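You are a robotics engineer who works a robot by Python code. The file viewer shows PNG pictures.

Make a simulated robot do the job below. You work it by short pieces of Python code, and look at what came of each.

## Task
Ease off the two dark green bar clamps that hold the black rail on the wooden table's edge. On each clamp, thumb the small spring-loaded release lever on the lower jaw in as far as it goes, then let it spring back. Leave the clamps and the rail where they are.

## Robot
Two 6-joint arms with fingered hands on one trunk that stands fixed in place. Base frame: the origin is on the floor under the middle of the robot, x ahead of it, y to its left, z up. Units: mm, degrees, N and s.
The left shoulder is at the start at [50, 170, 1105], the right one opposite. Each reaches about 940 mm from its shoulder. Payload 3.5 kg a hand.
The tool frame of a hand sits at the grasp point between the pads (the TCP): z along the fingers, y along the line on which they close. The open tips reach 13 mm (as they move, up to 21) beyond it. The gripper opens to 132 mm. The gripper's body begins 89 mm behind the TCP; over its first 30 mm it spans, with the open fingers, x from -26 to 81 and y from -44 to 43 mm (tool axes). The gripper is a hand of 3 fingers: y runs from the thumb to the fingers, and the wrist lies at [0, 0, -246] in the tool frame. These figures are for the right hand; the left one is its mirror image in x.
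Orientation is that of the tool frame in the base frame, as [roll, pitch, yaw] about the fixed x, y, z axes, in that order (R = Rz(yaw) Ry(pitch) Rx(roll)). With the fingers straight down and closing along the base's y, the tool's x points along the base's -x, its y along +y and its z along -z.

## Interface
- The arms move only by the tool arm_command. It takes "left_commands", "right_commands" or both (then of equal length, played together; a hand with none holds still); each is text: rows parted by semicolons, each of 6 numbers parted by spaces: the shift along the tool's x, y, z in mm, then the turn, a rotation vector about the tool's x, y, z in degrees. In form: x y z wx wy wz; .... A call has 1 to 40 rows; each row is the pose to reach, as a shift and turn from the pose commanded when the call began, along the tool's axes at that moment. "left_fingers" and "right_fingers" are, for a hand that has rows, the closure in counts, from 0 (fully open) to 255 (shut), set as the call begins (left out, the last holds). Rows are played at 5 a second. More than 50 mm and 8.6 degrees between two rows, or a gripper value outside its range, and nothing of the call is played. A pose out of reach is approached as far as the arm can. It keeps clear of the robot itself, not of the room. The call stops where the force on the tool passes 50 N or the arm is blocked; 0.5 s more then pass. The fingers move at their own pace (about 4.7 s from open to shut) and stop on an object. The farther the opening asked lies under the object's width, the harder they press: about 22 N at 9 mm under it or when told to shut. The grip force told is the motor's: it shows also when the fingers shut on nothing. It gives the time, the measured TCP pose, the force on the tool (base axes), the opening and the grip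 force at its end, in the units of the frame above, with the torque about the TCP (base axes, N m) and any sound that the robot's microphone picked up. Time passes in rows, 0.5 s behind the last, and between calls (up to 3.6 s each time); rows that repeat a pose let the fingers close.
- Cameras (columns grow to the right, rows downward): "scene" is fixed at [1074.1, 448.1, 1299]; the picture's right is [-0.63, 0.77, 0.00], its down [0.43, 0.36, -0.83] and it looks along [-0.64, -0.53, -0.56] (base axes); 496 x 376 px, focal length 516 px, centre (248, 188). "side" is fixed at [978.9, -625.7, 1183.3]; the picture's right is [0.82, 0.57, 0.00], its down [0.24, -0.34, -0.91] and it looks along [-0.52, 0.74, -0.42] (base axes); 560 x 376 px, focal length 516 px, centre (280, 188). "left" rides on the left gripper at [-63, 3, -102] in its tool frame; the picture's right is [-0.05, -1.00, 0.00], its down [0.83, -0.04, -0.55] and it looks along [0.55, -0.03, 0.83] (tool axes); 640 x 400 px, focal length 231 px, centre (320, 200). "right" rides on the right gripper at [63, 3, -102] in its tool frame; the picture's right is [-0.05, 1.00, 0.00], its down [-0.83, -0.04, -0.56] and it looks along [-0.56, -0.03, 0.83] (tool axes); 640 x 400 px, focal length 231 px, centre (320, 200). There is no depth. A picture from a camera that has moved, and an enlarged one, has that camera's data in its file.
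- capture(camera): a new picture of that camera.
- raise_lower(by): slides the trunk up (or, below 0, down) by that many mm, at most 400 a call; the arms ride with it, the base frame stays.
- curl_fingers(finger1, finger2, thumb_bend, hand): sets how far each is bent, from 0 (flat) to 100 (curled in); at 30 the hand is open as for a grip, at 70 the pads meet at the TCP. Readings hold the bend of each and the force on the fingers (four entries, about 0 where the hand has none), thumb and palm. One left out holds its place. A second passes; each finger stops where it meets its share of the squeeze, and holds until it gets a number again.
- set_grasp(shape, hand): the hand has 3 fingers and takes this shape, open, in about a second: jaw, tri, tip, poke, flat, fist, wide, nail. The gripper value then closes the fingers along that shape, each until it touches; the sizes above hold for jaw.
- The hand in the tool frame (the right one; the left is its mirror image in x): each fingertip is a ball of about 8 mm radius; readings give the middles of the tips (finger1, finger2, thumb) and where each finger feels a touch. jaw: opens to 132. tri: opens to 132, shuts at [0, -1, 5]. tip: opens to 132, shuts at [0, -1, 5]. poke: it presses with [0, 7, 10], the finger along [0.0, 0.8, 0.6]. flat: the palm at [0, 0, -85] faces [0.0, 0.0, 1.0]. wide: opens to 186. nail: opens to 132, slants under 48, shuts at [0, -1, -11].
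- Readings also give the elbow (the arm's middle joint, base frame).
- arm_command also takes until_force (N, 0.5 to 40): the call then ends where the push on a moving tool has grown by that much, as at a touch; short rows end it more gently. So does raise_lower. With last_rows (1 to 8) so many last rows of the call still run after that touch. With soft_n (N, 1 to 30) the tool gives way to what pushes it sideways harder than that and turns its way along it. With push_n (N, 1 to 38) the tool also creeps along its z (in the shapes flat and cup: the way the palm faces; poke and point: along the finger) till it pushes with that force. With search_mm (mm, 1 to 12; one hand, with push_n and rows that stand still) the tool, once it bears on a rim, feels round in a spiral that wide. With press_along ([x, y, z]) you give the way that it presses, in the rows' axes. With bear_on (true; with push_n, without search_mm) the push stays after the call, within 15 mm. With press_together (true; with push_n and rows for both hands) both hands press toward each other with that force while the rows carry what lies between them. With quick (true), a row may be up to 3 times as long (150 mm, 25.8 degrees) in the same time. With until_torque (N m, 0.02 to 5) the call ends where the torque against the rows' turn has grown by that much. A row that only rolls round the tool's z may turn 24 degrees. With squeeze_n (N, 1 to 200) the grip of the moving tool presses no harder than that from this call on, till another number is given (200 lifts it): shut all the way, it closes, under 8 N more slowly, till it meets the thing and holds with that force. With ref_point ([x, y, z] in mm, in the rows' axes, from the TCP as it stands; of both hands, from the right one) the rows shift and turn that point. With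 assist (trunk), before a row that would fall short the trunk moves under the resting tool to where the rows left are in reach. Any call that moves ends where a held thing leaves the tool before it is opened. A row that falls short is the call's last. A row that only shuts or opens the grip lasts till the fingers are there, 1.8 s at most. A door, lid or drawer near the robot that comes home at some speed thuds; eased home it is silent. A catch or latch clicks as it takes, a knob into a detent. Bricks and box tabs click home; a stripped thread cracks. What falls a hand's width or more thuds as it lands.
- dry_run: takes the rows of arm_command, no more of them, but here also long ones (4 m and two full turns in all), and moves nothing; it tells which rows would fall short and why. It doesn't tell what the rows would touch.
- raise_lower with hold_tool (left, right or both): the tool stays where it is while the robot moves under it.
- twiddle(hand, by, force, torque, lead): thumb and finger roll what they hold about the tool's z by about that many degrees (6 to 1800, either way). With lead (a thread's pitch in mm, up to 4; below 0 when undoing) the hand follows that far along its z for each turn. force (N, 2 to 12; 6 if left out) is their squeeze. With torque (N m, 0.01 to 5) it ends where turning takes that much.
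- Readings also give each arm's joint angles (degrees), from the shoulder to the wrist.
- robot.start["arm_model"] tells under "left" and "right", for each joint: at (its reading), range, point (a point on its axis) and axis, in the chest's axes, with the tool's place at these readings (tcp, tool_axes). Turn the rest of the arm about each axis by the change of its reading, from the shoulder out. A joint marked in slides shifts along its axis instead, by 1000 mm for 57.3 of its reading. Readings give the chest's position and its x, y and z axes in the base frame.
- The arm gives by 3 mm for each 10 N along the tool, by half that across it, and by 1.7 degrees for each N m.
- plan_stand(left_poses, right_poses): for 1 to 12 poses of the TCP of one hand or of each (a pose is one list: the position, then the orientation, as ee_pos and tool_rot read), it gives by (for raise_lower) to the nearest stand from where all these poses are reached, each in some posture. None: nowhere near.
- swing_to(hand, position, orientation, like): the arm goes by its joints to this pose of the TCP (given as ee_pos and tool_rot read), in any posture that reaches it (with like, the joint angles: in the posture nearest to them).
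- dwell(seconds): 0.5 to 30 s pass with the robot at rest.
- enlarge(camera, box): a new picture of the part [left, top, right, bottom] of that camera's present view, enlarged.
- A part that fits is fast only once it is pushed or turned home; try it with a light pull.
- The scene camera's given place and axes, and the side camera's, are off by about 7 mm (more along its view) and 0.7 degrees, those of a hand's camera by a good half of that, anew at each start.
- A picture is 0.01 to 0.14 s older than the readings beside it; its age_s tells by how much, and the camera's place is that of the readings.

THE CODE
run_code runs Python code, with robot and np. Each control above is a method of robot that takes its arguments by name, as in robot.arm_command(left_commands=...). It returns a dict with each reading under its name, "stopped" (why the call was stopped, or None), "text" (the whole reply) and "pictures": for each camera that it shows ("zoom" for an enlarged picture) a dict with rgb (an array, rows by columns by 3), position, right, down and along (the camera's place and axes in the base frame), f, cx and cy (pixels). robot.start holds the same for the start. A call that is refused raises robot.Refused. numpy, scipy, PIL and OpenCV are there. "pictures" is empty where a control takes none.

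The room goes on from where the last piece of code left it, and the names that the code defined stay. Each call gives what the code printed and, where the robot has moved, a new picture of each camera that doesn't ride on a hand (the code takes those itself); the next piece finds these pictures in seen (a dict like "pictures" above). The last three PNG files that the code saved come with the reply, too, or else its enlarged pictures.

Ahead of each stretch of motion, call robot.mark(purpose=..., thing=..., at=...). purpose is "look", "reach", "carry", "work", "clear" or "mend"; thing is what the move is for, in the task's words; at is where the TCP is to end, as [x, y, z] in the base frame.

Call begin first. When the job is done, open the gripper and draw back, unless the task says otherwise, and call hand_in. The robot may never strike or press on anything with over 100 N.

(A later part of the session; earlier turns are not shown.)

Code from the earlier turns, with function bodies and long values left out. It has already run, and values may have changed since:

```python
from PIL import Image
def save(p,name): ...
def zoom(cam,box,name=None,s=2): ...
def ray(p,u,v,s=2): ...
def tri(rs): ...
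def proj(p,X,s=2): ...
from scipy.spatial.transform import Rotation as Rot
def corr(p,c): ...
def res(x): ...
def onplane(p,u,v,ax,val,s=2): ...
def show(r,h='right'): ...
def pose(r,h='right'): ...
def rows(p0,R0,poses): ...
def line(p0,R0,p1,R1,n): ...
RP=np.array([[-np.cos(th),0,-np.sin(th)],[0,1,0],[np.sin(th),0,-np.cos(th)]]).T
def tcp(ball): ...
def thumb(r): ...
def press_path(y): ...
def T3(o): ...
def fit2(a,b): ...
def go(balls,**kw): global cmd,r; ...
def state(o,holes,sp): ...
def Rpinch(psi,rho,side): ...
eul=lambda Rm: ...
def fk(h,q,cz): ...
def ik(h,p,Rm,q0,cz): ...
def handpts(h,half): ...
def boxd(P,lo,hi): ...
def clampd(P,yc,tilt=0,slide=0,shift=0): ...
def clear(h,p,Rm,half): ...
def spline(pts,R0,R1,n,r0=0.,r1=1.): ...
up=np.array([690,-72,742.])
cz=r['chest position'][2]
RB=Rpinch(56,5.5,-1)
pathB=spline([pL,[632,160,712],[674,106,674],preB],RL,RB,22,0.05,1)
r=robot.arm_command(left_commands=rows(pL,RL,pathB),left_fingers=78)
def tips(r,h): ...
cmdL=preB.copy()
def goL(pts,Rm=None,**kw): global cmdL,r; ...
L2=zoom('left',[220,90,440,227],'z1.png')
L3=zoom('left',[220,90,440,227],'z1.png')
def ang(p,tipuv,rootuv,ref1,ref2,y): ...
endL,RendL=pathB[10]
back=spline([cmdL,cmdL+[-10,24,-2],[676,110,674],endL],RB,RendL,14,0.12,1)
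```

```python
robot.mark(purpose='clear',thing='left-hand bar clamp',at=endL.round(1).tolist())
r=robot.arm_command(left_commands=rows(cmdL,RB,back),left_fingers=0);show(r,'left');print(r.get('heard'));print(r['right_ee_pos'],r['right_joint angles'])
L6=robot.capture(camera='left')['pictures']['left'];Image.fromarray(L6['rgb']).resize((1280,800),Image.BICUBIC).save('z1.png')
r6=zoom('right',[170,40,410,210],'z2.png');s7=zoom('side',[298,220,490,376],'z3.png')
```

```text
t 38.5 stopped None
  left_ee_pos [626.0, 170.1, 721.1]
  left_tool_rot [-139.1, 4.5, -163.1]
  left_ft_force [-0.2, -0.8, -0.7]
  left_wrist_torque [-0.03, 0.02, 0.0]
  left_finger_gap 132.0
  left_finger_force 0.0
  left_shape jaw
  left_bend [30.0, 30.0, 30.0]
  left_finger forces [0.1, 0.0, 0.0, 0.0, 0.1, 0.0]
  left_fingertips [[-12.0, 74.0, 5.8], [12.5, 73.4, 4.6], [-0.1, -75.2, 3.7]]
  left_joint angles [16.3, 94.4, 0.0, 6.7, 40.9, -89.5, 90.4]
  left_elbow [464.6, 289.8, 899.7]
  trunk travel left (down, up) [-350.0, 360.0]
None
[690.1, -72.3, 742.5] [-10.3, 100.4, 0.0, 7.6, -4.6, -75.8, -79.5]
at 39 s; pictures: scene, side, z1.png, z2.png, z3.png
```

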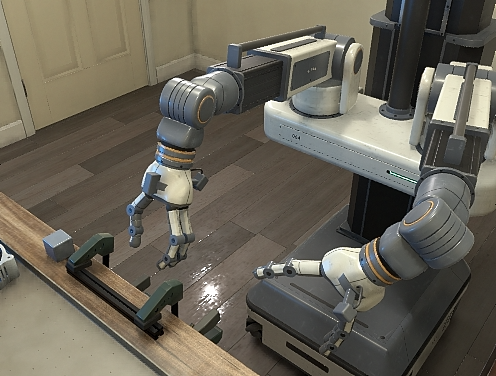

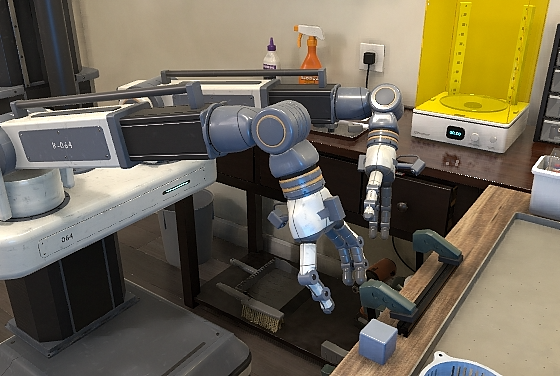

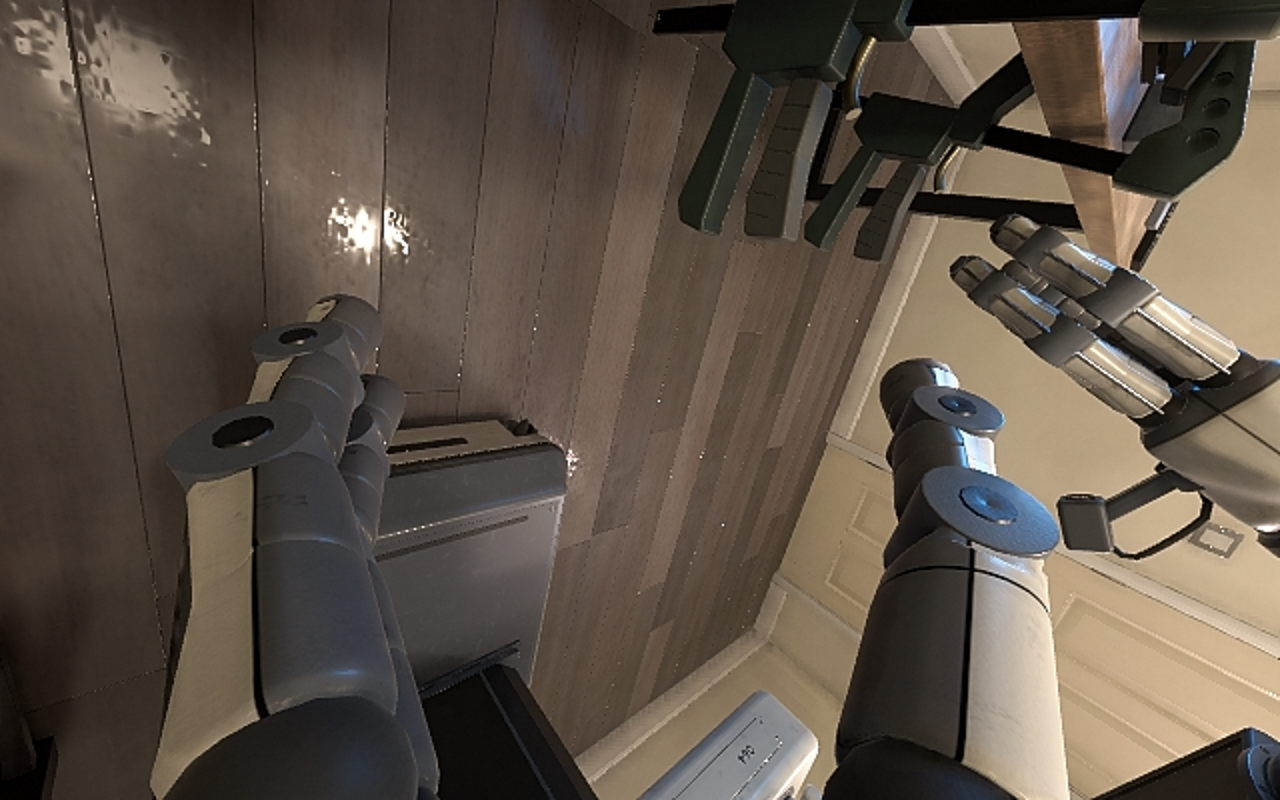

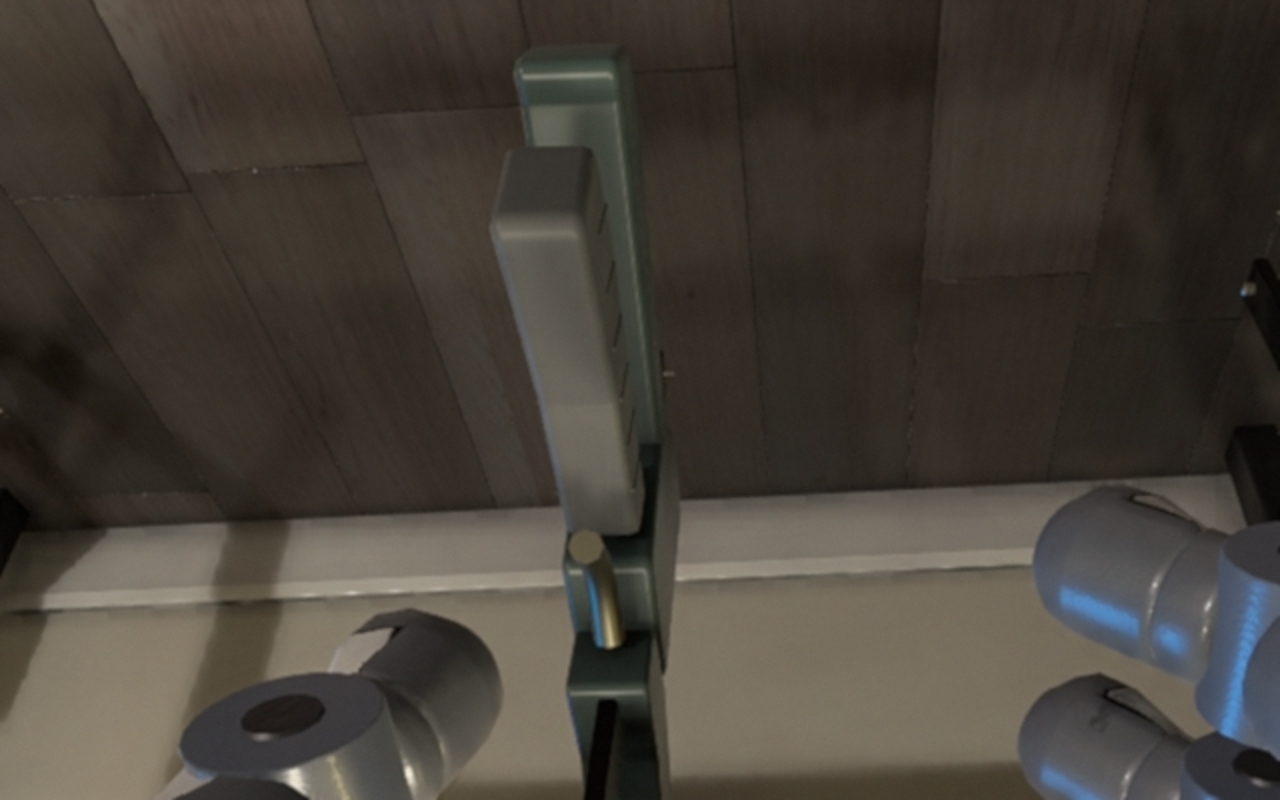

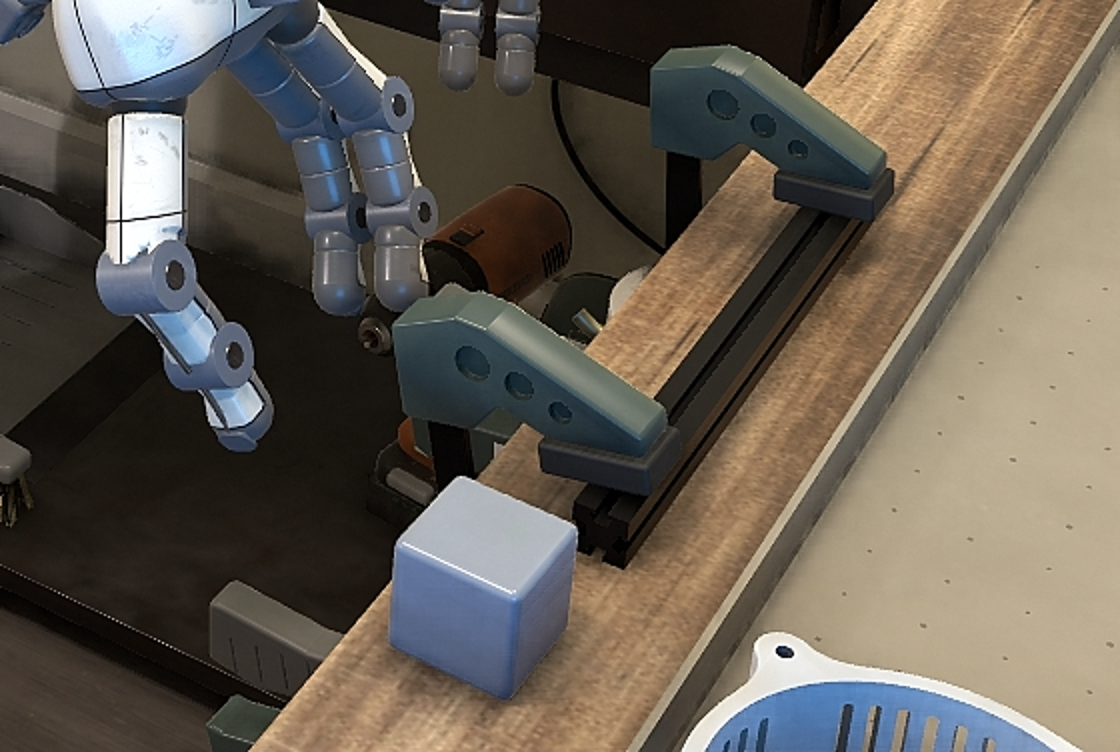

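```python
tA,e=T3([(None,L6,941,190),(None,r6,586,547)]);print(tA,e)
print('trig',T3([(None,L6,879,261),(None,r6,575,228),('side',s7,235,581)]))
RA=Rpinch(60,-5,1)
# lever frame: ball 4.5 along the jaw, 9.5 above the tip
tt=np.radians(11.5);ballA=tA+[4.5*np.cos(tt)-9.5*np.sin(tt),0,4.5*np.sin(tt)+9.5*np.cos(tt)]
gA=ballA+[1,2.5,0]-RA@[0,-41,3.7];preA=gA-28*RA[:,2];print(ballA,gA,preA)
def ease(t,a=.15):
    t=np.clip(t,0,1);v=1/(1-a)
    return v*t*t/(2*a) if t<a else 1-v*(1-t)**2/(2*a) if t>1-a else v*(t-a/2)
q0=ik('right',up,RP,np.array(r['right_joint angles']),cz);q1=ik('right',preA,RA,np.array([18,70,0,12,95,-77,64.]),cz);print(q0,q1)
n=36
P=[p_ for p_,_ in spline([up,[668,-115,738],[670,-165,700],gA-62*RA[:,2]+[0,0,6],preA],RP,RA,n)]
Qs=[fk('right',q0+(q1-q0)*s,cz)[1] for s in np.linspace(0,1,401)]
Qs=Rot.from_matrix(np.array(Qs));arc=np.r_[0,np.cumsum((Qs[:-1].inv()*Qs[1:]).magnitude())];print('total turn',np.degrees(arc[-1]))
pathA=[(P[i],Qs[min(400,int(np.searchsorted(arc,arc[-1]*ease((i+1)/n/0.95))))].as_matrix()) for i in range(n)];pathA[-1]=(preA,RA)
q=q0;Rp=RP
for p_,R_ in pathA:
    q=ik('right',p_,R_,q,cz);print(p_.round(),q.round(),clear('right',p_,R_,56)[:3].round(),np.degrees(Rot.from_matrix(Rp.T@R_).magnitude()).round(1));Rp=R_
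print(robot.dry_run(right_commands=rows(up,RP,pathA))['text'])
```

```text
[ 732.7 -107.1  680.4] [array([-0.1,  0. , -0.1]), array([ 0.1, -0. ,  0.1])]
trig (array([ 683.1, -100.2,  662.5]), [array([-0.6,  0.4, -1. ]), array([1.5, 0. , 0.9]), array([-0.9, -0.4,  0.1])])
[ 735.22 -107.1   690.61] [ 737.95 -107.8   649.6 ] [ 724.   -132.05  648.38]
[-10.34 100.16  -0.     7.72  -4.47 -75.62 -79.49] [ 17.62  68.36  -0.    11.64  96.92 -79.53  63.19]
total turn 222.82988338106534
[690. -72. 742.] [-10. 100.   0.   8.  -4. -76. -79.] [47. 64. 55.] 1.1
[689. -74. 742.] [-10. 100.  -0.   8.  -3. -76. -78.] [49. 65. 54.] 2.1
[688. -76. 742.] [ -9. 100.   0.   8.  -1. -77. -76.] [54. 67. 53.] 3.7
[686. -79. 742.] [ -7. 101.  -0.   8.   2. -78. -73.] [60. 70. 52.] 5.4
[684. -83. 742.] [ -6. 101.  -0.   8.   5. -79. -69.] [59. 75. 50.] 6.5
[681. -88. 742.] [ -4. 101.  -0.   8.   9. -81. -64.] [50. 82. 48.] 7.6
[678. -93. 742.] [ -2. 100.   0.   8.  12. -82. -60.] [38. 89. 46.] 7.7
[ 674. -100.  741.] [ -0. 100.   0.   8.  16. -84. -55.] [27. 96. 45.] 7.7
[ 671. -106.  740.] [  2. 100.   0.   8.  20. -85. -50.] [ 17. 104.  44.] 7.7
[ 669. -112.  739.] [  4.  99.   0.   9.  23. -86. -45.] [ 12. 112.  42.] 7.8
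[ 667. -119.  737.] [  6.  99.   0.   9.  27. -87. -40.] [ 10. 122.  41.] 7.8
[ 665. -126.  734.] [  7.  98.   0.   9.  30. -88. -36.] [ 11. 133.  40.] 7.3
[ 664. -132.  731.] [  9.  97.   0.   9.  33. -89. -31.] [ 18. 144.  39.] 7.9
[ 663. -139.  727.] [ 11.  96.   0.   9.  37. -90. -26.] [ 20. 155.  37.] 7.9
[ 663. -145.  723.] [ 13.  94.   0.   9.  40. -90. -21.] [ 24. 167.  36.] 7.3
[ 664. -151.  718.] [ 14.  93.   0.  10.  43. -91. -16.] [ 32. 179.  36.] 7.9
[ 665. -156.  713.] [ 15.  92.   0.  10.  46. -91. -11.] [ 42. 190.  35.] 7.3
[ 667. -160.  707.] [ 17.  90.   0.  10.  49. -91.  -6.] [ 53. 193.  33.] 7.9
[ 669. -164.  701.] [ 18.  88.   0.  10.  52. -91.  -1.] [ 56. 192.  30.] 7.4
[ 673. -167.  695.] [ 19.  87.   0.  11.  55. -91.   4.] [ 60. 190.  30.] 7.9
[ 676. -170.  688.] [ 20.  85.   0.  11.  59. -91.  10.] [ 63. 187.  30.] 7.9
[ 681. -171.  682.] [ 20.  83.   0.  11.  62. -91.  15.] [ 58. 185.  35.] 7.3
[ 685. -172.  675.] [ 21.  82.   0.  11.  65. -90.  20.] [ 52. 183.  45.] 7.9
[ 690. -171.  669.] [ 21.  80.   0.  12.  68. -89.  25.] [ 46. 181.  40.] 7.3
[ 695. -170.  664.] [ 21.  78.   0.  12.  72. -89.  30.] [ 42. 180.  34.] 7.9
[ 700. -167.  659.] [ 21.  77.   0.  12.  75. -88.  36.] [ 39. 179.  28.] 7.9
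[ 704. -164.  655.] [ 21.  75.   0.  12.  79. -87.  41.] [ 37. 178.  25.] 7.3
[ 709. -160.  652.] [ 21.  74.   0.  12.  82. -85.  46.] [ 35. 177.  27.] 7.8
[ 713. -154.  650.] [ 20.  72.   0.  12.  86. -84.  51.] [ 35. 176.  33.] 7.8
[ 716. -149.  649.] [ 20.  71.   0.  12.  90. -83.  56.] [ 29. 175.  42.] 7.2
[ 718. -144.  649.] [ 19.  70.   0.  12.  93. -82.  59.] [ 20. 174.  49.] 5.5
[ 720. -140.  648.] [ 19.  69.   0.  12.  95. -81.  61.] [ 13. 170.  44.] 3.8
[ 722. -136.  648.] [ 18.  68.   0.  12.  96. -80.  63.] [  8. 165.  41.] 2.7
[ 723. -134.  648.] [ 18.  68.   0.  12.  97. -80.  63.] [  6. 162.  40.] 0.5
[ 724. -133.  648.] [ 18.  68.   0.  12.  97. -80.  63.] [  5. 161.  39.] 0.0
[ 724. -132.  648.] [ 18.  68.   0.  12.  97. -80.  63.] [  5. 160.  39.] 0.0
right hand would fall short: row 27, 28, 29, 30, 31, 32, 33, 34, 35, 36 (row 27: joint 6 at its end (1 is at the shoulder); short by 2.0 mm and 113.0 degrees; another posture of the arm reaches the last pose; with assist the robot looks for a place from which the rows are in reach)
right fingertips at the last pose, as now bent (base frame): [[741.0, -135.0, 613.0], [720.0, -123.0, 611.0], [723.0, -130.0, 687.0]]
at 39 s; pictures: scene, side
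```

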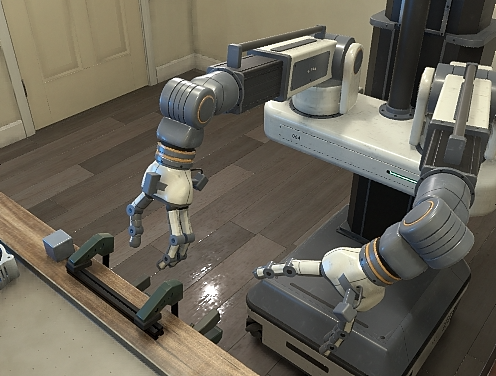

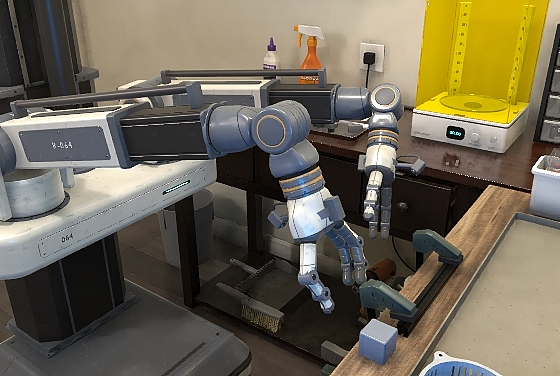

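```python
def rows_u(p0,R0,poses):
    out=[];prev=np.zeros(3);mx=0
    for p,Rm in poses:
        v=Rot.from_matrix(R0.T@Rm).as_rotvec(degrees=True);m=np.linalg.norm(v)
        if m>1:
            w=v*(m-360)/m
            if np.linalg.norm(w-prev)<np.linalg.norm(v-prev):v=w
        mx=max(mx,np.linalg.norm(v-prev));prev=v
        out.append(' '.join('%.2f'%x for x in np.r_[R0.T@(np.array(p)-p0),v]))
    print('max step',mx);return '; '.join(out)
P=[p_ for p_,_ in spline([up,[645,-102,738],[646,-165,700],gA-66*RA[:,2]+[-10,0,4],preA],RP,RA,n)]
pathA=[(P[i],pathA[i][1]) for i in range(n)];q=q0
for p_,R_ in pathA:
    q=ik('right',p_,R_,q,cz);print(p_.round(),q.round(),clear('right',p_,R_,56)[:3].round())
rowsA=rows_u(up,RP,pathA)
print(robot.dry_run(right_commands=rowsA)['text'])
```

```text
[689. -72. 742.] [-10. 100.  -0.   8.  -4. -76. -79.] [47. 64. 55.]
[688. -73. 742.] [-10. 100.  -0.   8.  -3. -76. -78.] [50. 65. 56.]
[685. -74. 742.] [ -9. 100.   0.   8.  -1. -77. -75.] [56. 67. 56.]
[681. -76. 742.] [ -8. 101.   0.   8.   2. -78. -72.] [61. 70. 56.]
[676. -79. 742.] [ -6. 101.  -0.   8.   5. -79. -68.] [60. 75. 57.]
[670. -82. 742.] [ -5. 101.  -0.   8.   9. -81. -63.] [60. 81. 58.]
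[663. -85. 741.] [ -3. 101.  -0.   7.  12. -82. -59.] [53. 89. 60.]
[656. -90. 741.] [ -1. 100.  -0.   7.  16. -84. -54.] [46. 98. 63.]
[650. -96. 740.] [  1. 100.  -0.   7.  19. -85. -49.] [ 40. 105.  64.]
[ 645. -102.  738.] [  3. 100.  -0.   7.  23. -86. -44.] [ 36. 114.  66.]
[ 641. -108.  736.] [  5.  99.  -0.   7.  27. -87. -40.] [ 36. 123.  66.]
[ 639. -116.  733.] [  7.  98.  -0.   7.  30. -88. -35.] [ 36. 133.  66.]
[ 637. -124.  730.] [  9.  97.  -0.   7.  33. -89. -30.] [ 39. 144.  65.]
[ 636. -132.  726.] [ 11.  96.  -0.   8.  37. -90. -26.] [ 44. 156.  64.]
[ 636. -140.  722.] [ 13.  94.  -0.   8.  40. -90. -21.] [ 46. 169.  63.]
[ 638. -147.  717.] [ 14.  93.  -0.   8.  43. -91. -16.] [ 50. 181.  62.]
[ 640. -154.  711.] [ 16.  91.  -0.   8.  46. -91. -11.] [ 56. 191.  61.]
[ 643. -160.  705.] [ 17.  90.  -0.   9.  49. -92.  -6.] [ 61. 201.  57.]
[ 647. -166.  699.] [ 19.  88.  -0.   9.  52. -92.  -2.] [ 62. 200.  53.]
[ 651. -170.  692.] [ 20.  86.  -0.   9.  55. -92.   4.] [ 64. 198.  51.]
[ 657. -173.  685.] [ 20.  85.  -0.  10.  59. -92.   9.] [ 67. 195.  50.]
[ 662. -174.  678.] [ 21.  83.  -0.  10.  62. -91.  14.] [ 70. 192.  53.]
[ 668. -175.  672.] [ 22.  81.  -0.  11.  65. -91.  19.] [ 63. 189.  60.]
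[ 675. -174.  665.] [ 22.  79.  -0.  11.  68. -90.  24.] [ 55. 186.  56.]
[ 681. -172.  660.] [ 22.  78.  -0.  11.  72. -89.  30.] [ 47. 183.  48.]
[ 688. -170.  655.] [ 22.  76.  -0.  11.  75. -88.  35.] [ 41. 181.  40.]
[ 694. -166.  651.] [ 22.  75.  -0.  12.  78. -87.  40.] [ 37. 179.  36.]
[ 700. -161.  649.] [ 21.  73.  -0.  12.  82. -86.  45.] [ 35. 178.  36.]
[ 706. -155.  648.] [ 21.  72.  -0.  12.  86. -84.  51.] [ 34. 176.  40.]
[ 711. -149.  647.] [ 20.  70.  -0.  12.  90. -83.  55.] [ 29. 175.  47.]
[ 715. -144.  647.] [ 19.  69.  -0.  12.  93. -82.  59.] [ 20. 174.  52.]
[ 718. -140.  648.] [ 19.  69.  -0.  12.  95. -81.  61.] [ 14. 171.  47.]
[ 721. -137.  648.] [ 18.  68.  -0.  12.  96. -80.  63.] [  8. 165.  42.]
[ 723. -134.  648.] [ 18.  68.  -0.  12.  97. -80.  63.] [  6. 162.  40.]
[ 724. -133.  648.] [ 18.  68.  -0.  12.  97. -80.  63.] [  5. 161.  39.]
[ 724. -132.  648.] [ 18.  68.  -0.  12.  97. -80.  63.] [  5. 160.  39.]
max step 9.097629339781566
every row is in reach
right fingertips at the last pose, as now bent (base frame): [[741.0, -135.0, 613.0], [720.0, -123.0, 611.0], [723.0, -130.0, 687.0]]
at 39 s; pictures: scene, side
```

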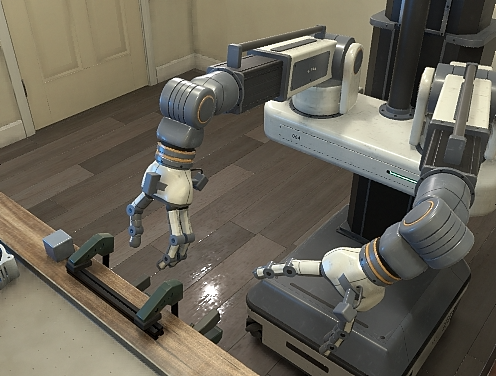

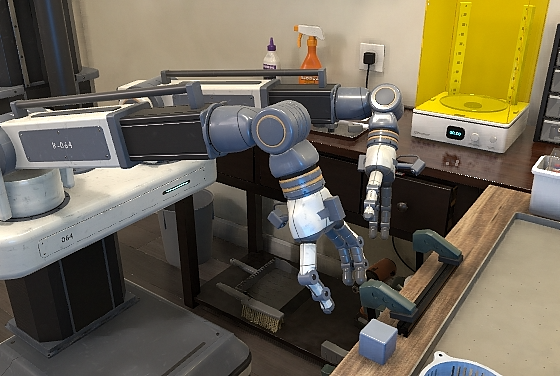

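```python
n=40
P=[p_ for p_,_ in spline([up,[645,-102,738],[646,-165,700],gA-66*RA[:,2]+[-10,0,4],preA],RP,RA,n)]
pathA=[(P[i],fk('right',q0+(q1-q0)*np.interp(arc[-1]*ease((i+1)/n/0.95),arc,np.linspace(0,1,401)),cz)[1]) for i in range(n)]
pathA=[(p_,Rot.from_matrix(R_).as_matrix()) for p_,R_ in pathA];pathA[-1]=(preA,RA)
rowsA=rows_u(up,RP,pathA)
d=robot.dry_run(right_commands=rowsA)['text'];print(d);assert d.startswith('every row')
robot.mark(purpose='reach',thing='release lever of the right-hand bar clamp',at=preA.round(1).tolist())
r=robot.arm_command(right_commands=rowsA,right_fingers=85);show(r);print(r.get('heard'),preA,eul(RA),tips(r,'right'))
R7=robot.capture(camera='right')['pictures']['right'];Image.fromarray(R7['rgb']).resize((1280,800),Image.BICUBIC).save('z1.png')
L7=zoom('left',[390,30,550,130],'z2.png');s8=zoom('side',[290,300,400,376],'z3.png')
```

```text
max step 8.014442719257001
every row is in reach
right fingertips at the last pose, as now bent (base frame): [[741.0, -135.0, 613.0], [720.0, -123.0, 611.0], [723.0, -130.0, 687.0]]
t 46.9 stopped None
  right_ee_pos [725.0, -133.9, 648.8]
  right_tool_rot [-87.7, -4.3, -29.9]
  right_ft_force [-0.8, -0.2, 0.5]
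  right_wrist_torque [-0.02, 0.02, 0.04]
  right_finger_gap 85.2
  right_finger_force 0.1
  right_shape jaw
  right_bend [44.0, 44.0, 44.0]
  right_finger forces [0.0, 0.0, 0.0, 0.0, 0.0, 0.1]
  right_fingertips [[12.2, 53.1, 4.7], [-12.6, 52.1, 4.5], [0.5, -53.0, 4.2]]
  right_joint angles [17.8, 68.6, 0.0, 11.6, 96.6, -79.7, 63.5]
  right_elbow [511.3, -317.8, 679.2]
  trunk travel left (down, up) [-350.0, 360.0]
None [ 724.   -132.05  648.38] [-87.5   -4.33 -30.09] [[ 742.39 -136.02  596.99]
 [ 720.76 -123.87  596.12]
 [ 723.01 -130.37  701.81]]
at 47 s; pictures: scene, side, z1.png, z2.png, z3.png
```

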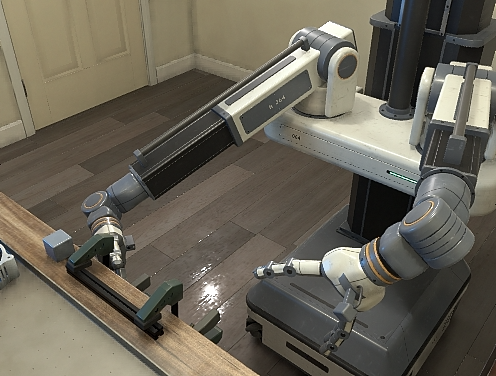

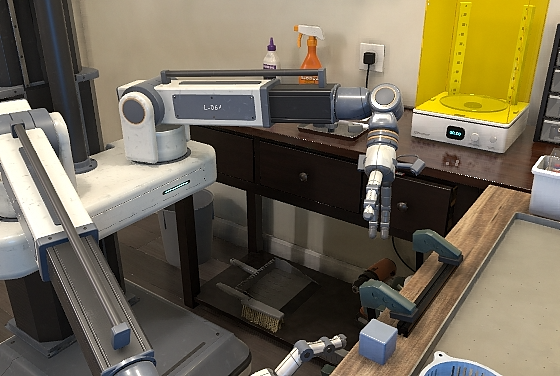

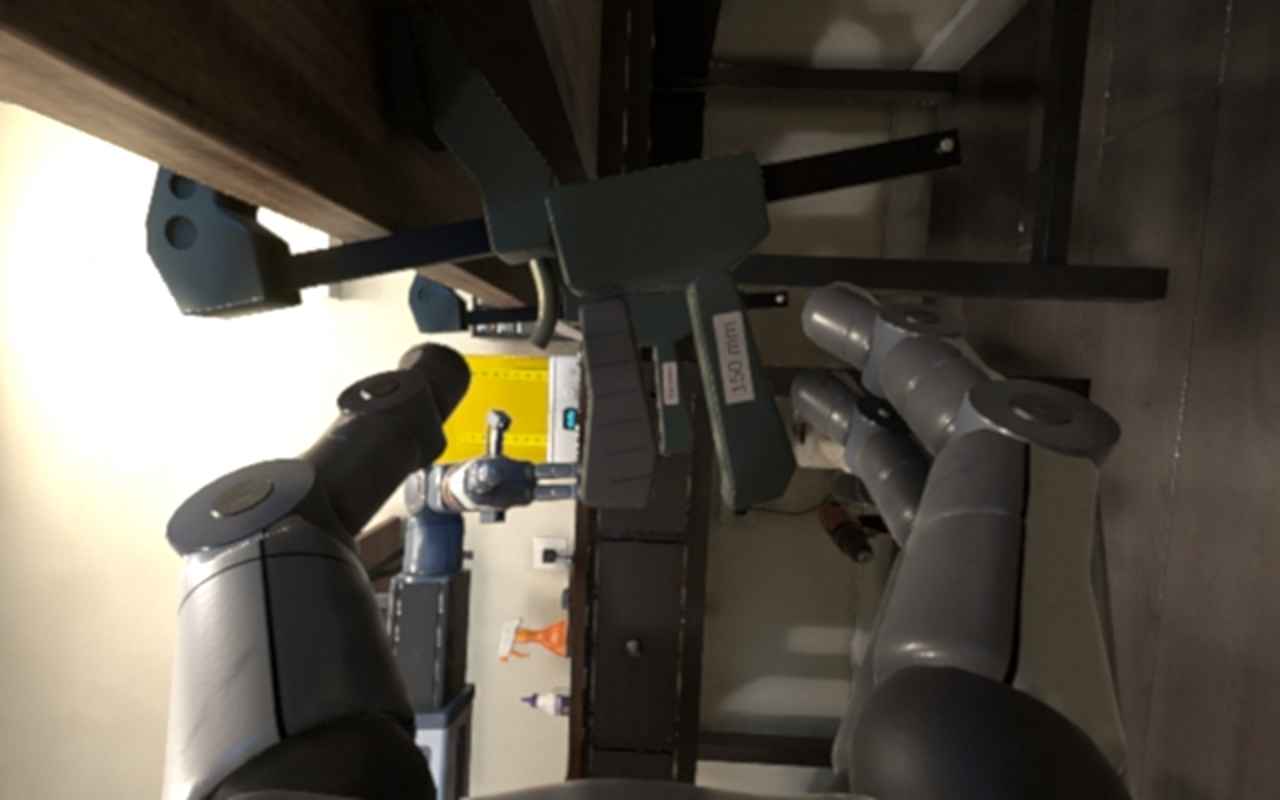

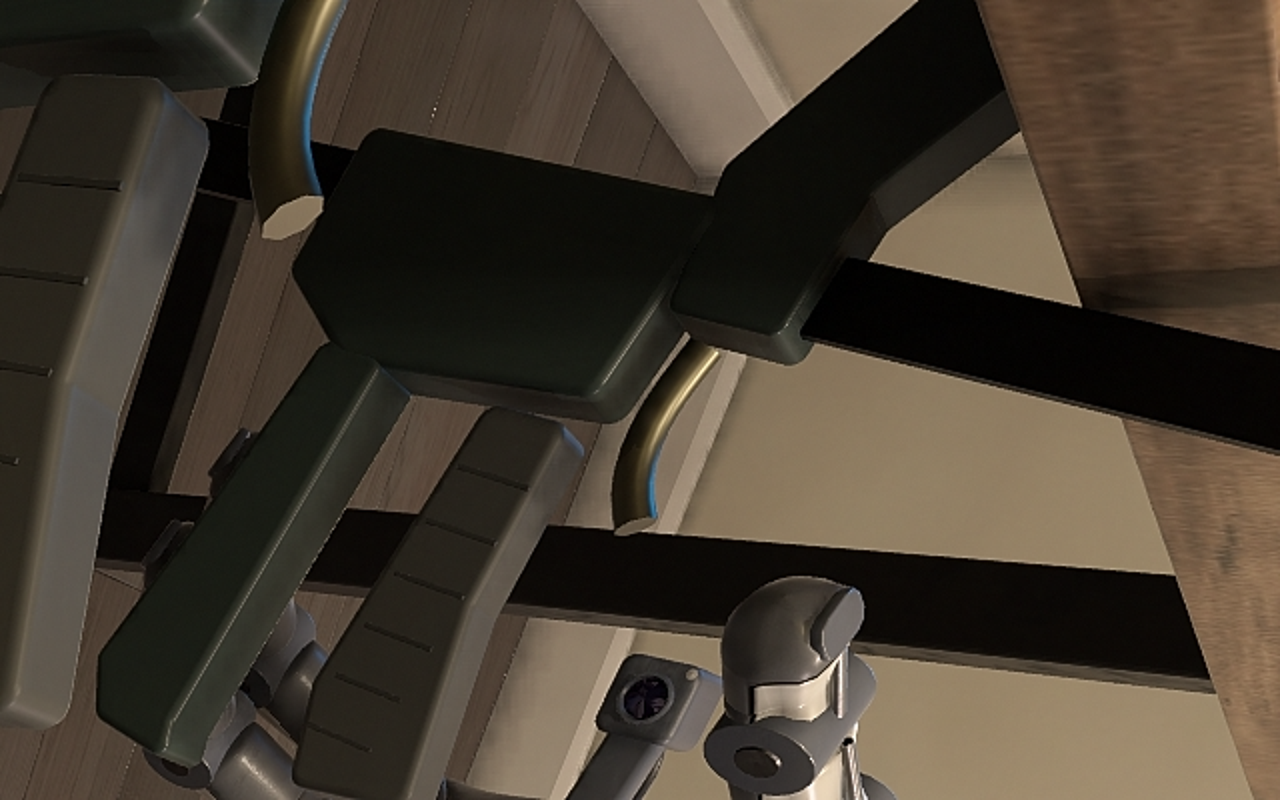

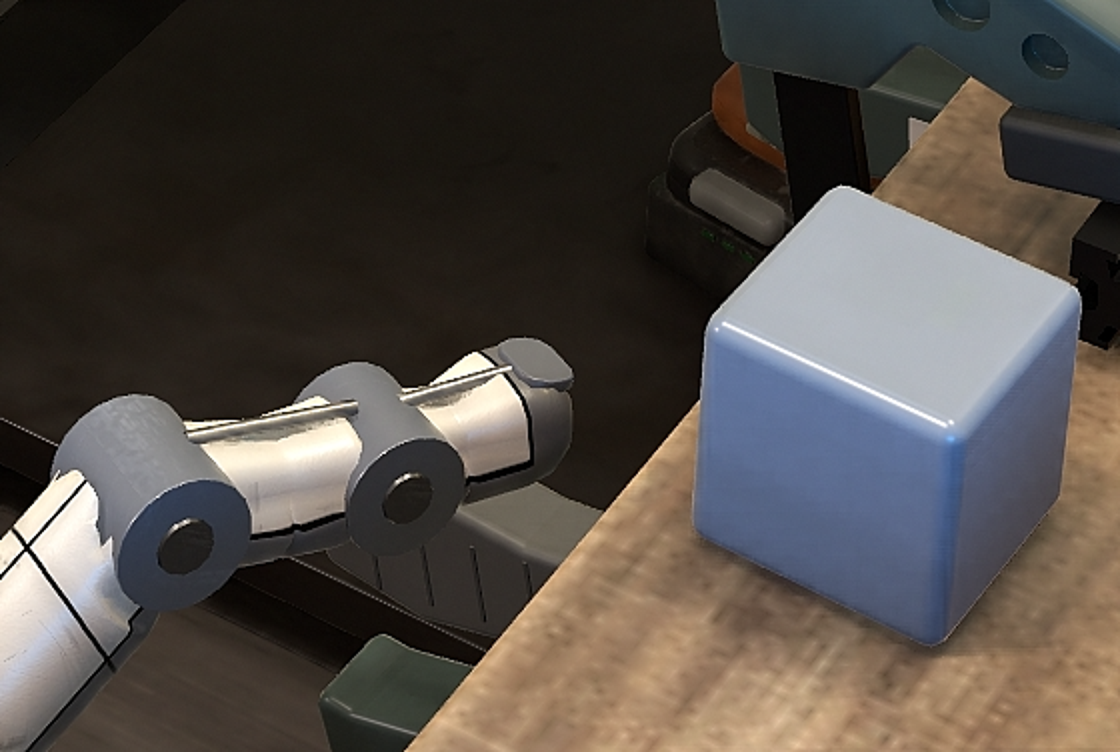

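```python
c11=zoom('scene',[85,235,168,298],'z1.png');r7=zoom('right',[200,110,440,260],'z2.png')
print('ball (left, side)',T3([(None,L7,785,640),('side',s8,505,412)]))
print('ball (right on plane)',onplane(R7,437,377,1,-132),'lever',onplane(R7,539,345,1,-107.1),'lever left',onplane(L7,636,526,1,-107.1))
print('f1',onplane(R7,836,317,1,-137.5),'f2',onplane(R7,819,398,1,-125.5),'profile',[onplane(R7,*uv,1,-116)[[0,2]] for uv in[(731,274),(768,232),(795,465)]])
```

```text
ball (left, side) (array([ 720.2, -131.3,  701.1]), [array([ 0.8,  0.2, -0.2]), array([-0.8, -0.2,  0.2])])
ball (right on plane) [ 725.1  -132.    702.34] lever [ 735.53 -107.1   681.61] lever left [ 731.65 -107.1   679.71]
f1 [ 743.66 -137.5   601.43] f2 [ 723.14 -125.5   599.95] profile [array([757.61, 624.01]), array([769.82, 614.04]), array([702.52, 602.31])]
at 47 s; pictures: z1.png, z2.png
```

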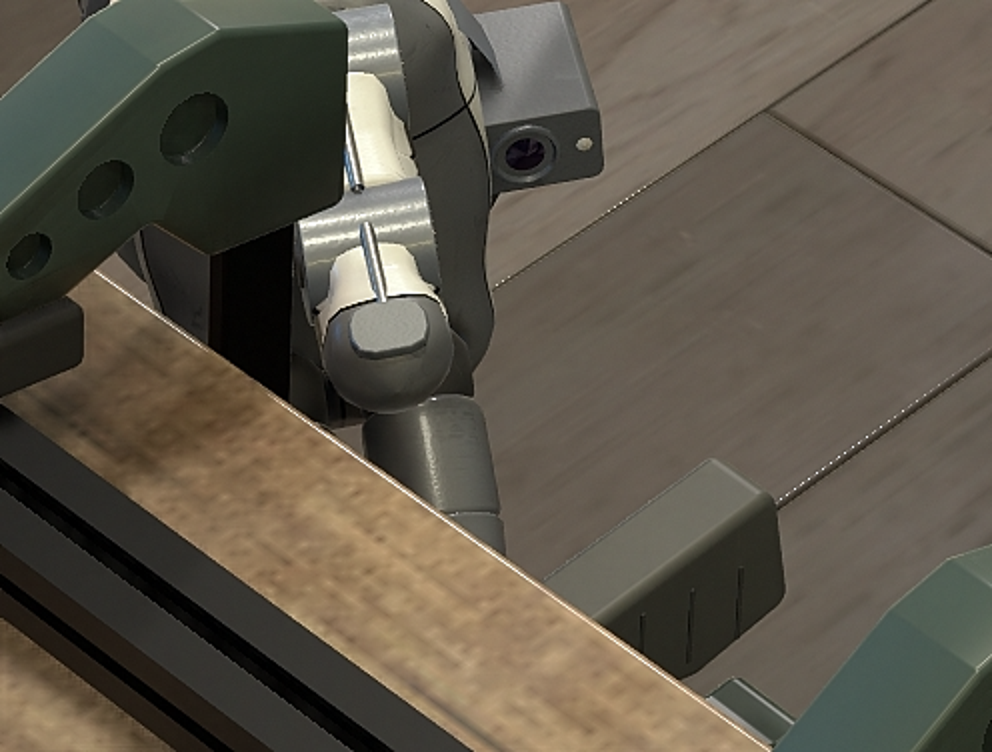

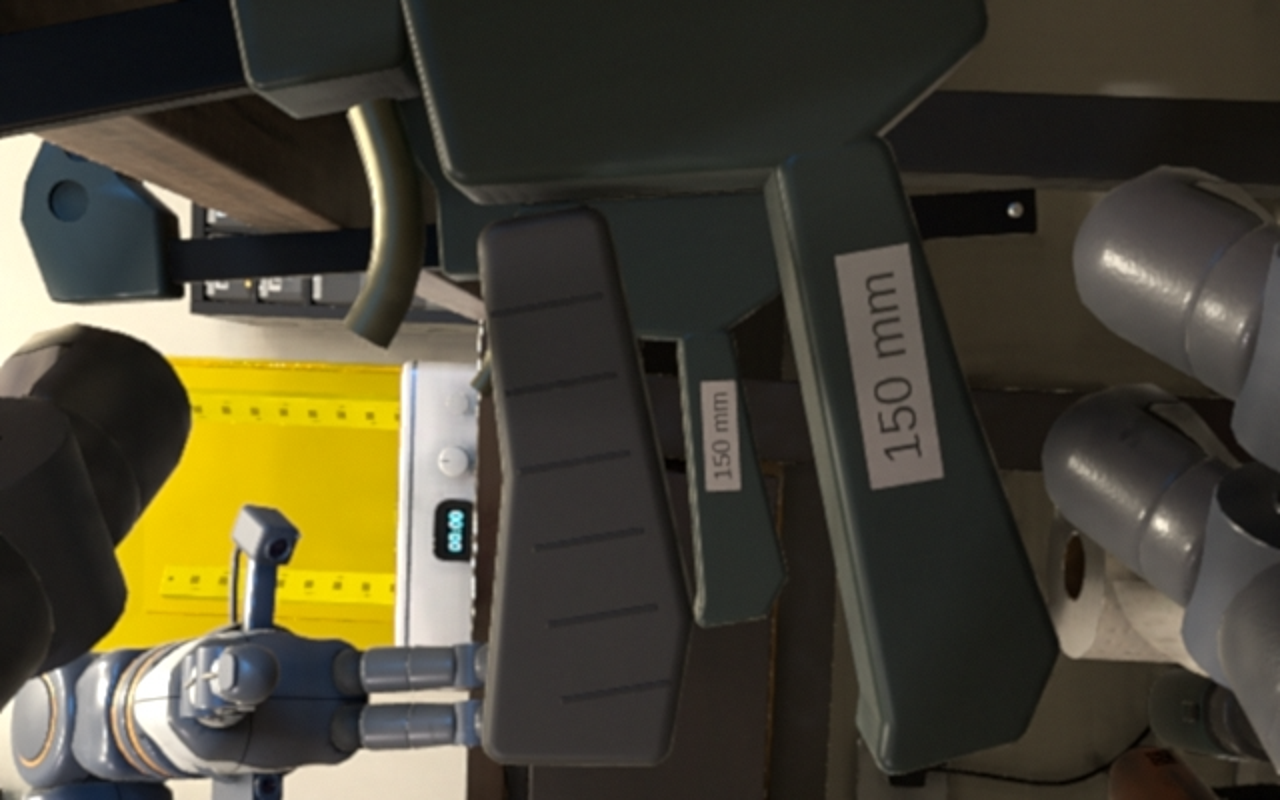

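```python
print('ball scene+side',T3([('scene',c11,389,349),('side',s8,505,412)]))
print('ball all',T3([('scene',c11,389,349),('side',s8,505,412),(None,L7,785,640),(None,r7,97,420)]))
print('trig scene+side',T3([('scene',c11,713,459),('side',s7,212,604)]),T3([('scene',c11,771,494),('side',s7,236,581)]))
print('lever',T3([(None,L7,636,526),(None,r6,586,547),(None,r7,366,335)]))
print('right cam: ball',onplane(r7,97,420,1,-133),'lever',onplane(r7,366,335,1,-107))
print('left cam: ball',onplane(L7,785,640,1,-133))
```

```text
ball scene+side (array([ 719.6, -131. ,  700.6]), [array([ 0.4, -0. , -0.2]), array([-0.4,  0. ,  0.2])])
ball all (array([ 721.5, -131.2,  701.7]), [array([-1. ,  1. , -0.4]), array([-1.8, -0.8,  0.2]), array([-0.5,  0.1, -0.8]), array([ 3.4, -0.4,  1. ])])
trig scene+side (array([ 681.6, -112.8,  661.9]), [array([ 0.2, -0. , -0.1]), array([-0.2,  0. ,  0.1])]) (array([ 681.9, -100. ,  662.4]), [array([-0.3,  0. ,  0.2]), array([ 0.3, -0. , -0.2])])
lever (array([ 733.4, -107.6,  680.5]), [array([-1.6,  0. , -1. ]), array([-0.2,  0.4, -0.4]), array([ 1.9, -0.4,  1.4])])
right cam: ball [ 725.   -133.    702.04] lever [ 735.32 -107.    682.19]
left cam: ball [ 721.31 -133.    700.41]
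at 47 s; pictures: none, as the robot has not moved
```

```python
cmdR=preA.copy();cRR=RA.copy()
def goR(path,**kw):
    global cmdR,cRR,r
    r=robot.arm_command(right_commands=rows(cmdR,cRR,path),**kw)
    cmdR,cRR=path[-1] if r['stopped'] is None else pose(r)
    show(r);print('heard',r.get('heard'),'cmd',cmdR,'tips',tips(r,'right'))
err=pose(r)[0]-preA
gA=np.array([736.6,-105.8,689.8])-RA@[0.3,-40.2,3.8]-0.7*err
robot.mark(purpose='reach',thing='release lever of the right-hand bar clamp',at=gA.round(1).tolist())
goR(line(cmdR,RA,gA,RA,6),right_fingers=100,until_force=4)
r8=zoom('right',[200,90,440,240],'z1.png');L8=zoom('left',[390,30,550,130],'z2.png');c12=zoom('scene',[85,235,168,298],'z3.png');s9=zoom('side',[290,300,400,376])
```

```text
t 48.6 stopped None
  right_ee_pos [737.4, -107.4, 647.7]
  right_tool_rot [-87.7, -4.3, -29.9]
  right_ft_force [0.3, 0.2, 0.1]
  right_wrist_torque [-0.01, 0.01, 0.02]
  right_finger_gap 79.3
  right_finger_force 0.0
  right_shape jaw
  right_bend [46.0, 46.0, 46.0]
  right_finger forces [0.0, 0.1, 0.1, 0.0, 0.1, 0.0]
  right_fingertips [[11.8, 48.2, 4.5], [-12.8, 48.1, 4.4], [-0.5, -49.6, 3.9]]
  right_joint angles [15.1, 68.8, 0.0, 11.9, 97.6, -77.2, 63.4]
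  right_elbow [521.9, -300.8, 674.3]
  trunk travel left (down, up) [-350.0, 360.0]
heard None cmd [ 737.25 -107.65  649.27] tips [[ 753.92 -109.48  600.74]
 [ 732.6   -97.34  598.99]
 [ 734.69 -103.64  697.24]]
at 49 s; pictures: scene, side, z1.png, z2.png, z3.png
```

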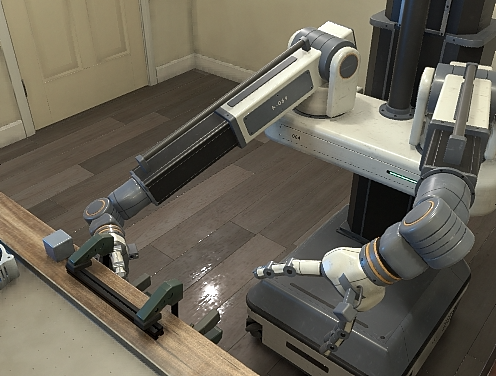

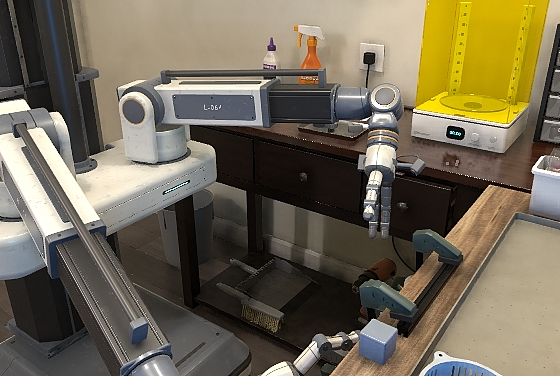

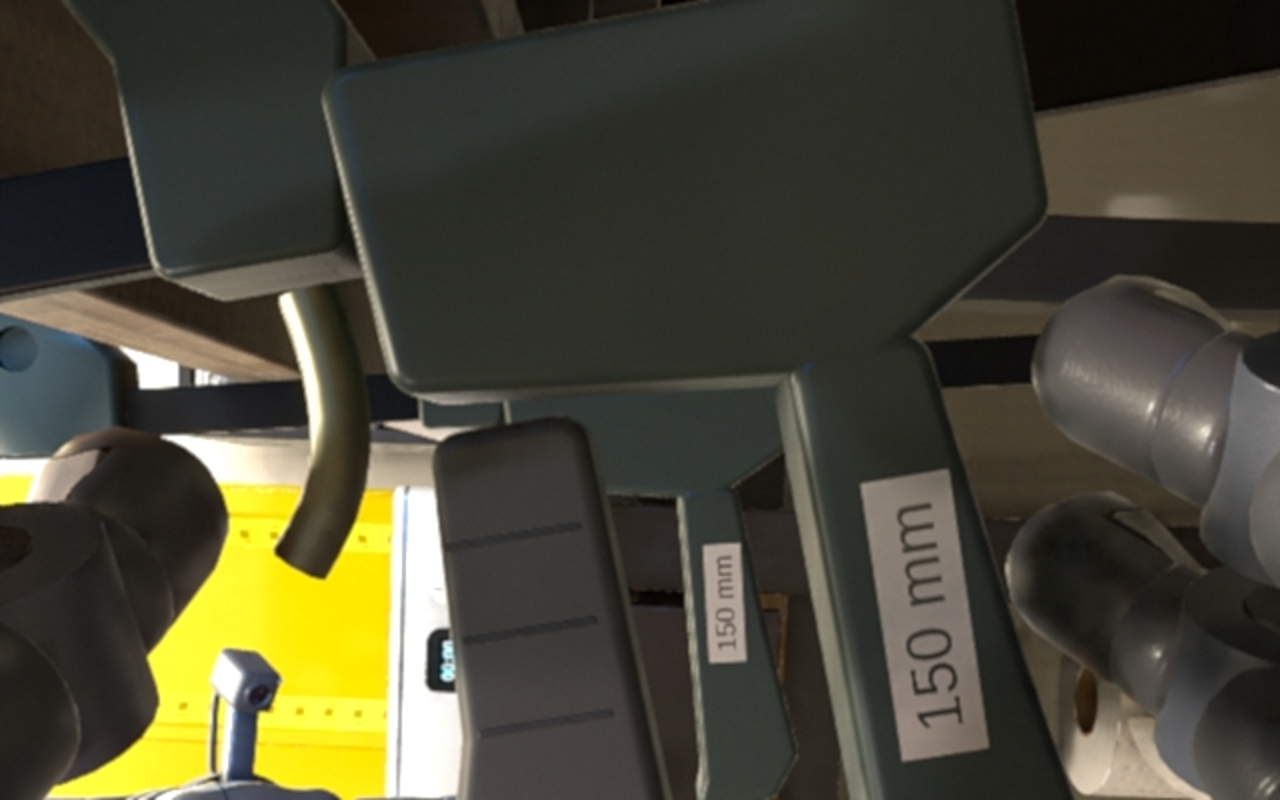

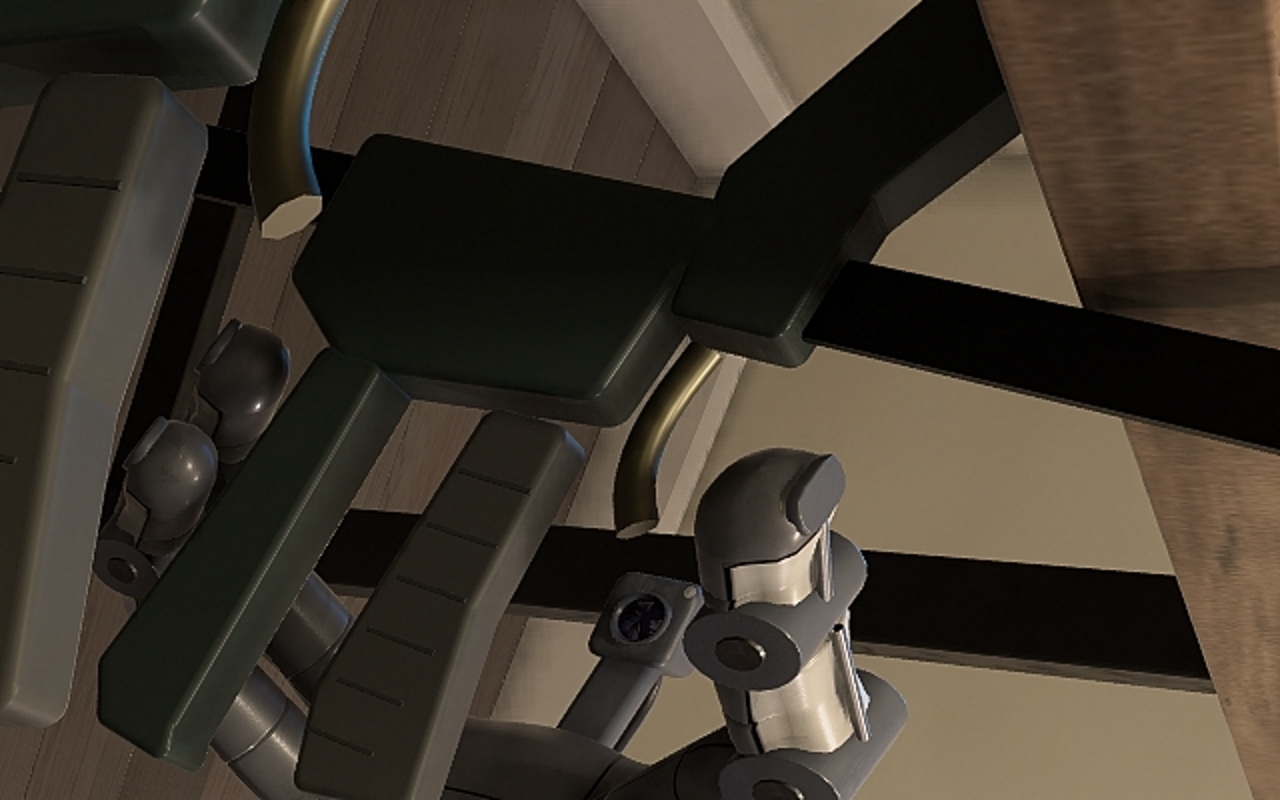

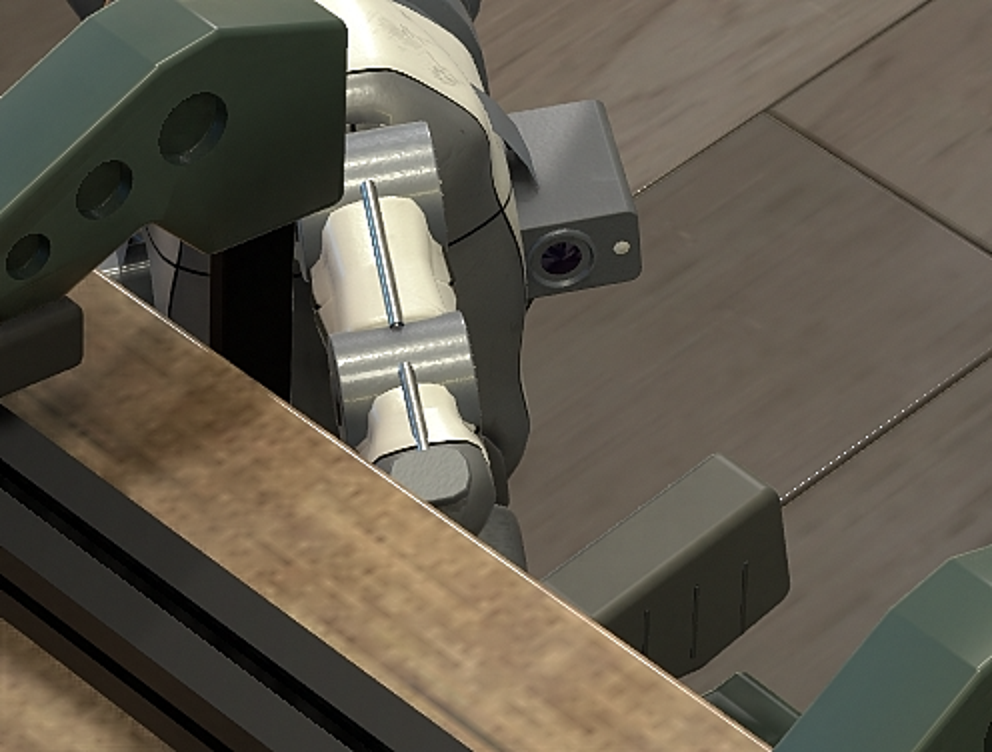

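```python
print('ball',T3([('scene',c12,430,495),(None,L8,766,518)]),'before',T3([('scene',c11,389,349),(None,L7,785,640)]))
print('right cam: ball',onplane(r8,140,517,1,-105),'lever',onplane(r8,300,566,1,-106.7))
print('left cam: ball',onplane(L8,766,518,1,-105),'lever',onplane(L8,637,530,1,-106.7))
print('left cam f2',onplane(L8,170,465,1,-98.5),'f1',onplane(L8,243,368,1,-110.5),'handle',[onplane(L8,*uv,1,-98.5) for uv in[(328,350),(102,655)]])
```

```text
ball (array([ 733.9, -105.2,  698.2]), [array([-0.1, -0.1,  0.1]), array([ 0.1,  0.1, -0.1])]) before (array([ 720.7, -130. ,  701.3]), [array([-0.1, -0. ,  0.1]), array([ 0.1,  0. , -0.1])])
right cam: ball [ 738.24 -105.    699.93] lever [ 734.08 -106.7   683.28]
left cam: ball [ 733.97 -105.    698.13] lever [ 731.1  -106.7   680.12]
left cam f2 [734.02 -98.5  599.35] f1 [ 754.15 -110.5   600.96] handle [array([754.34, -98.5 , 622.29]), array([699.48, -98.5 , 597.88])]
at 49 s; pictures: none, as the robot has not moved
```

```python
g3=cmdR+[0,-0.7,-0.7]
robot.mark(purpose='work',thing='release lever of the right-hand bar clamp',at=g3.round(1).tolist())
goR([(g3,RA)]*8,right_fingers=172,squeeze_n=17)
r9=zoom('right',[200,90,440,240],'z1.png');L9=zoom('left',[390,10,640,150],'z2.png');s10=zoom('side',[298,220,490,376],'z3.png')
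```

```text
t 51.6 stopped None
  left_mean force [0.0, -0.08, 0.05]
  right_ee_pos [738.1, -109.8, 648.1]
  right_tool_rot [-88.0, -3.9, -29.8]
  right_ft_force [-0.6, -0.5, 0.1]
  right_mean force [-0.28, 0.4, 0.17]
  right_wrist_torque [-0.08, 0.2, 0.02]
  right_finger_gap 55.5
  right_finger_force 17.2
  right_shape jaw
  right_bend [55.0, 51.0, 53.0]
  right_finger forces [9.1, 10.4, 0.1, 0.0, 14.8, 0.0]
  right_fingertips [[12.0, 34.4, 4.5], [-12.6, 39.2, 5.0], [0.2, -35.7, 3.7]]
  right_touch [[14.5, 31.1, 8.7], [-13.4, 34.5, 3.7], [-0.9, -29.9, 1.9]]
  right_joint angles [15.2, 68.9, 0.0, 11.8, 97.3, -77.3, 63.7]
  right_elbow [525.6, -297.3, 677.8]
  trunk travel left (down, up) [-350.0, 360.0]
heard thud cmd [ 737.25 -108.35  648.57] tips [[ 753.34 -111.96  614.77]
 [ 732.66  -99.35  608.33]
 [ 737.38 -106.56  683.84]]
at 52 s; pictures: scene, side, z1.png, z2.png, z3.png
```

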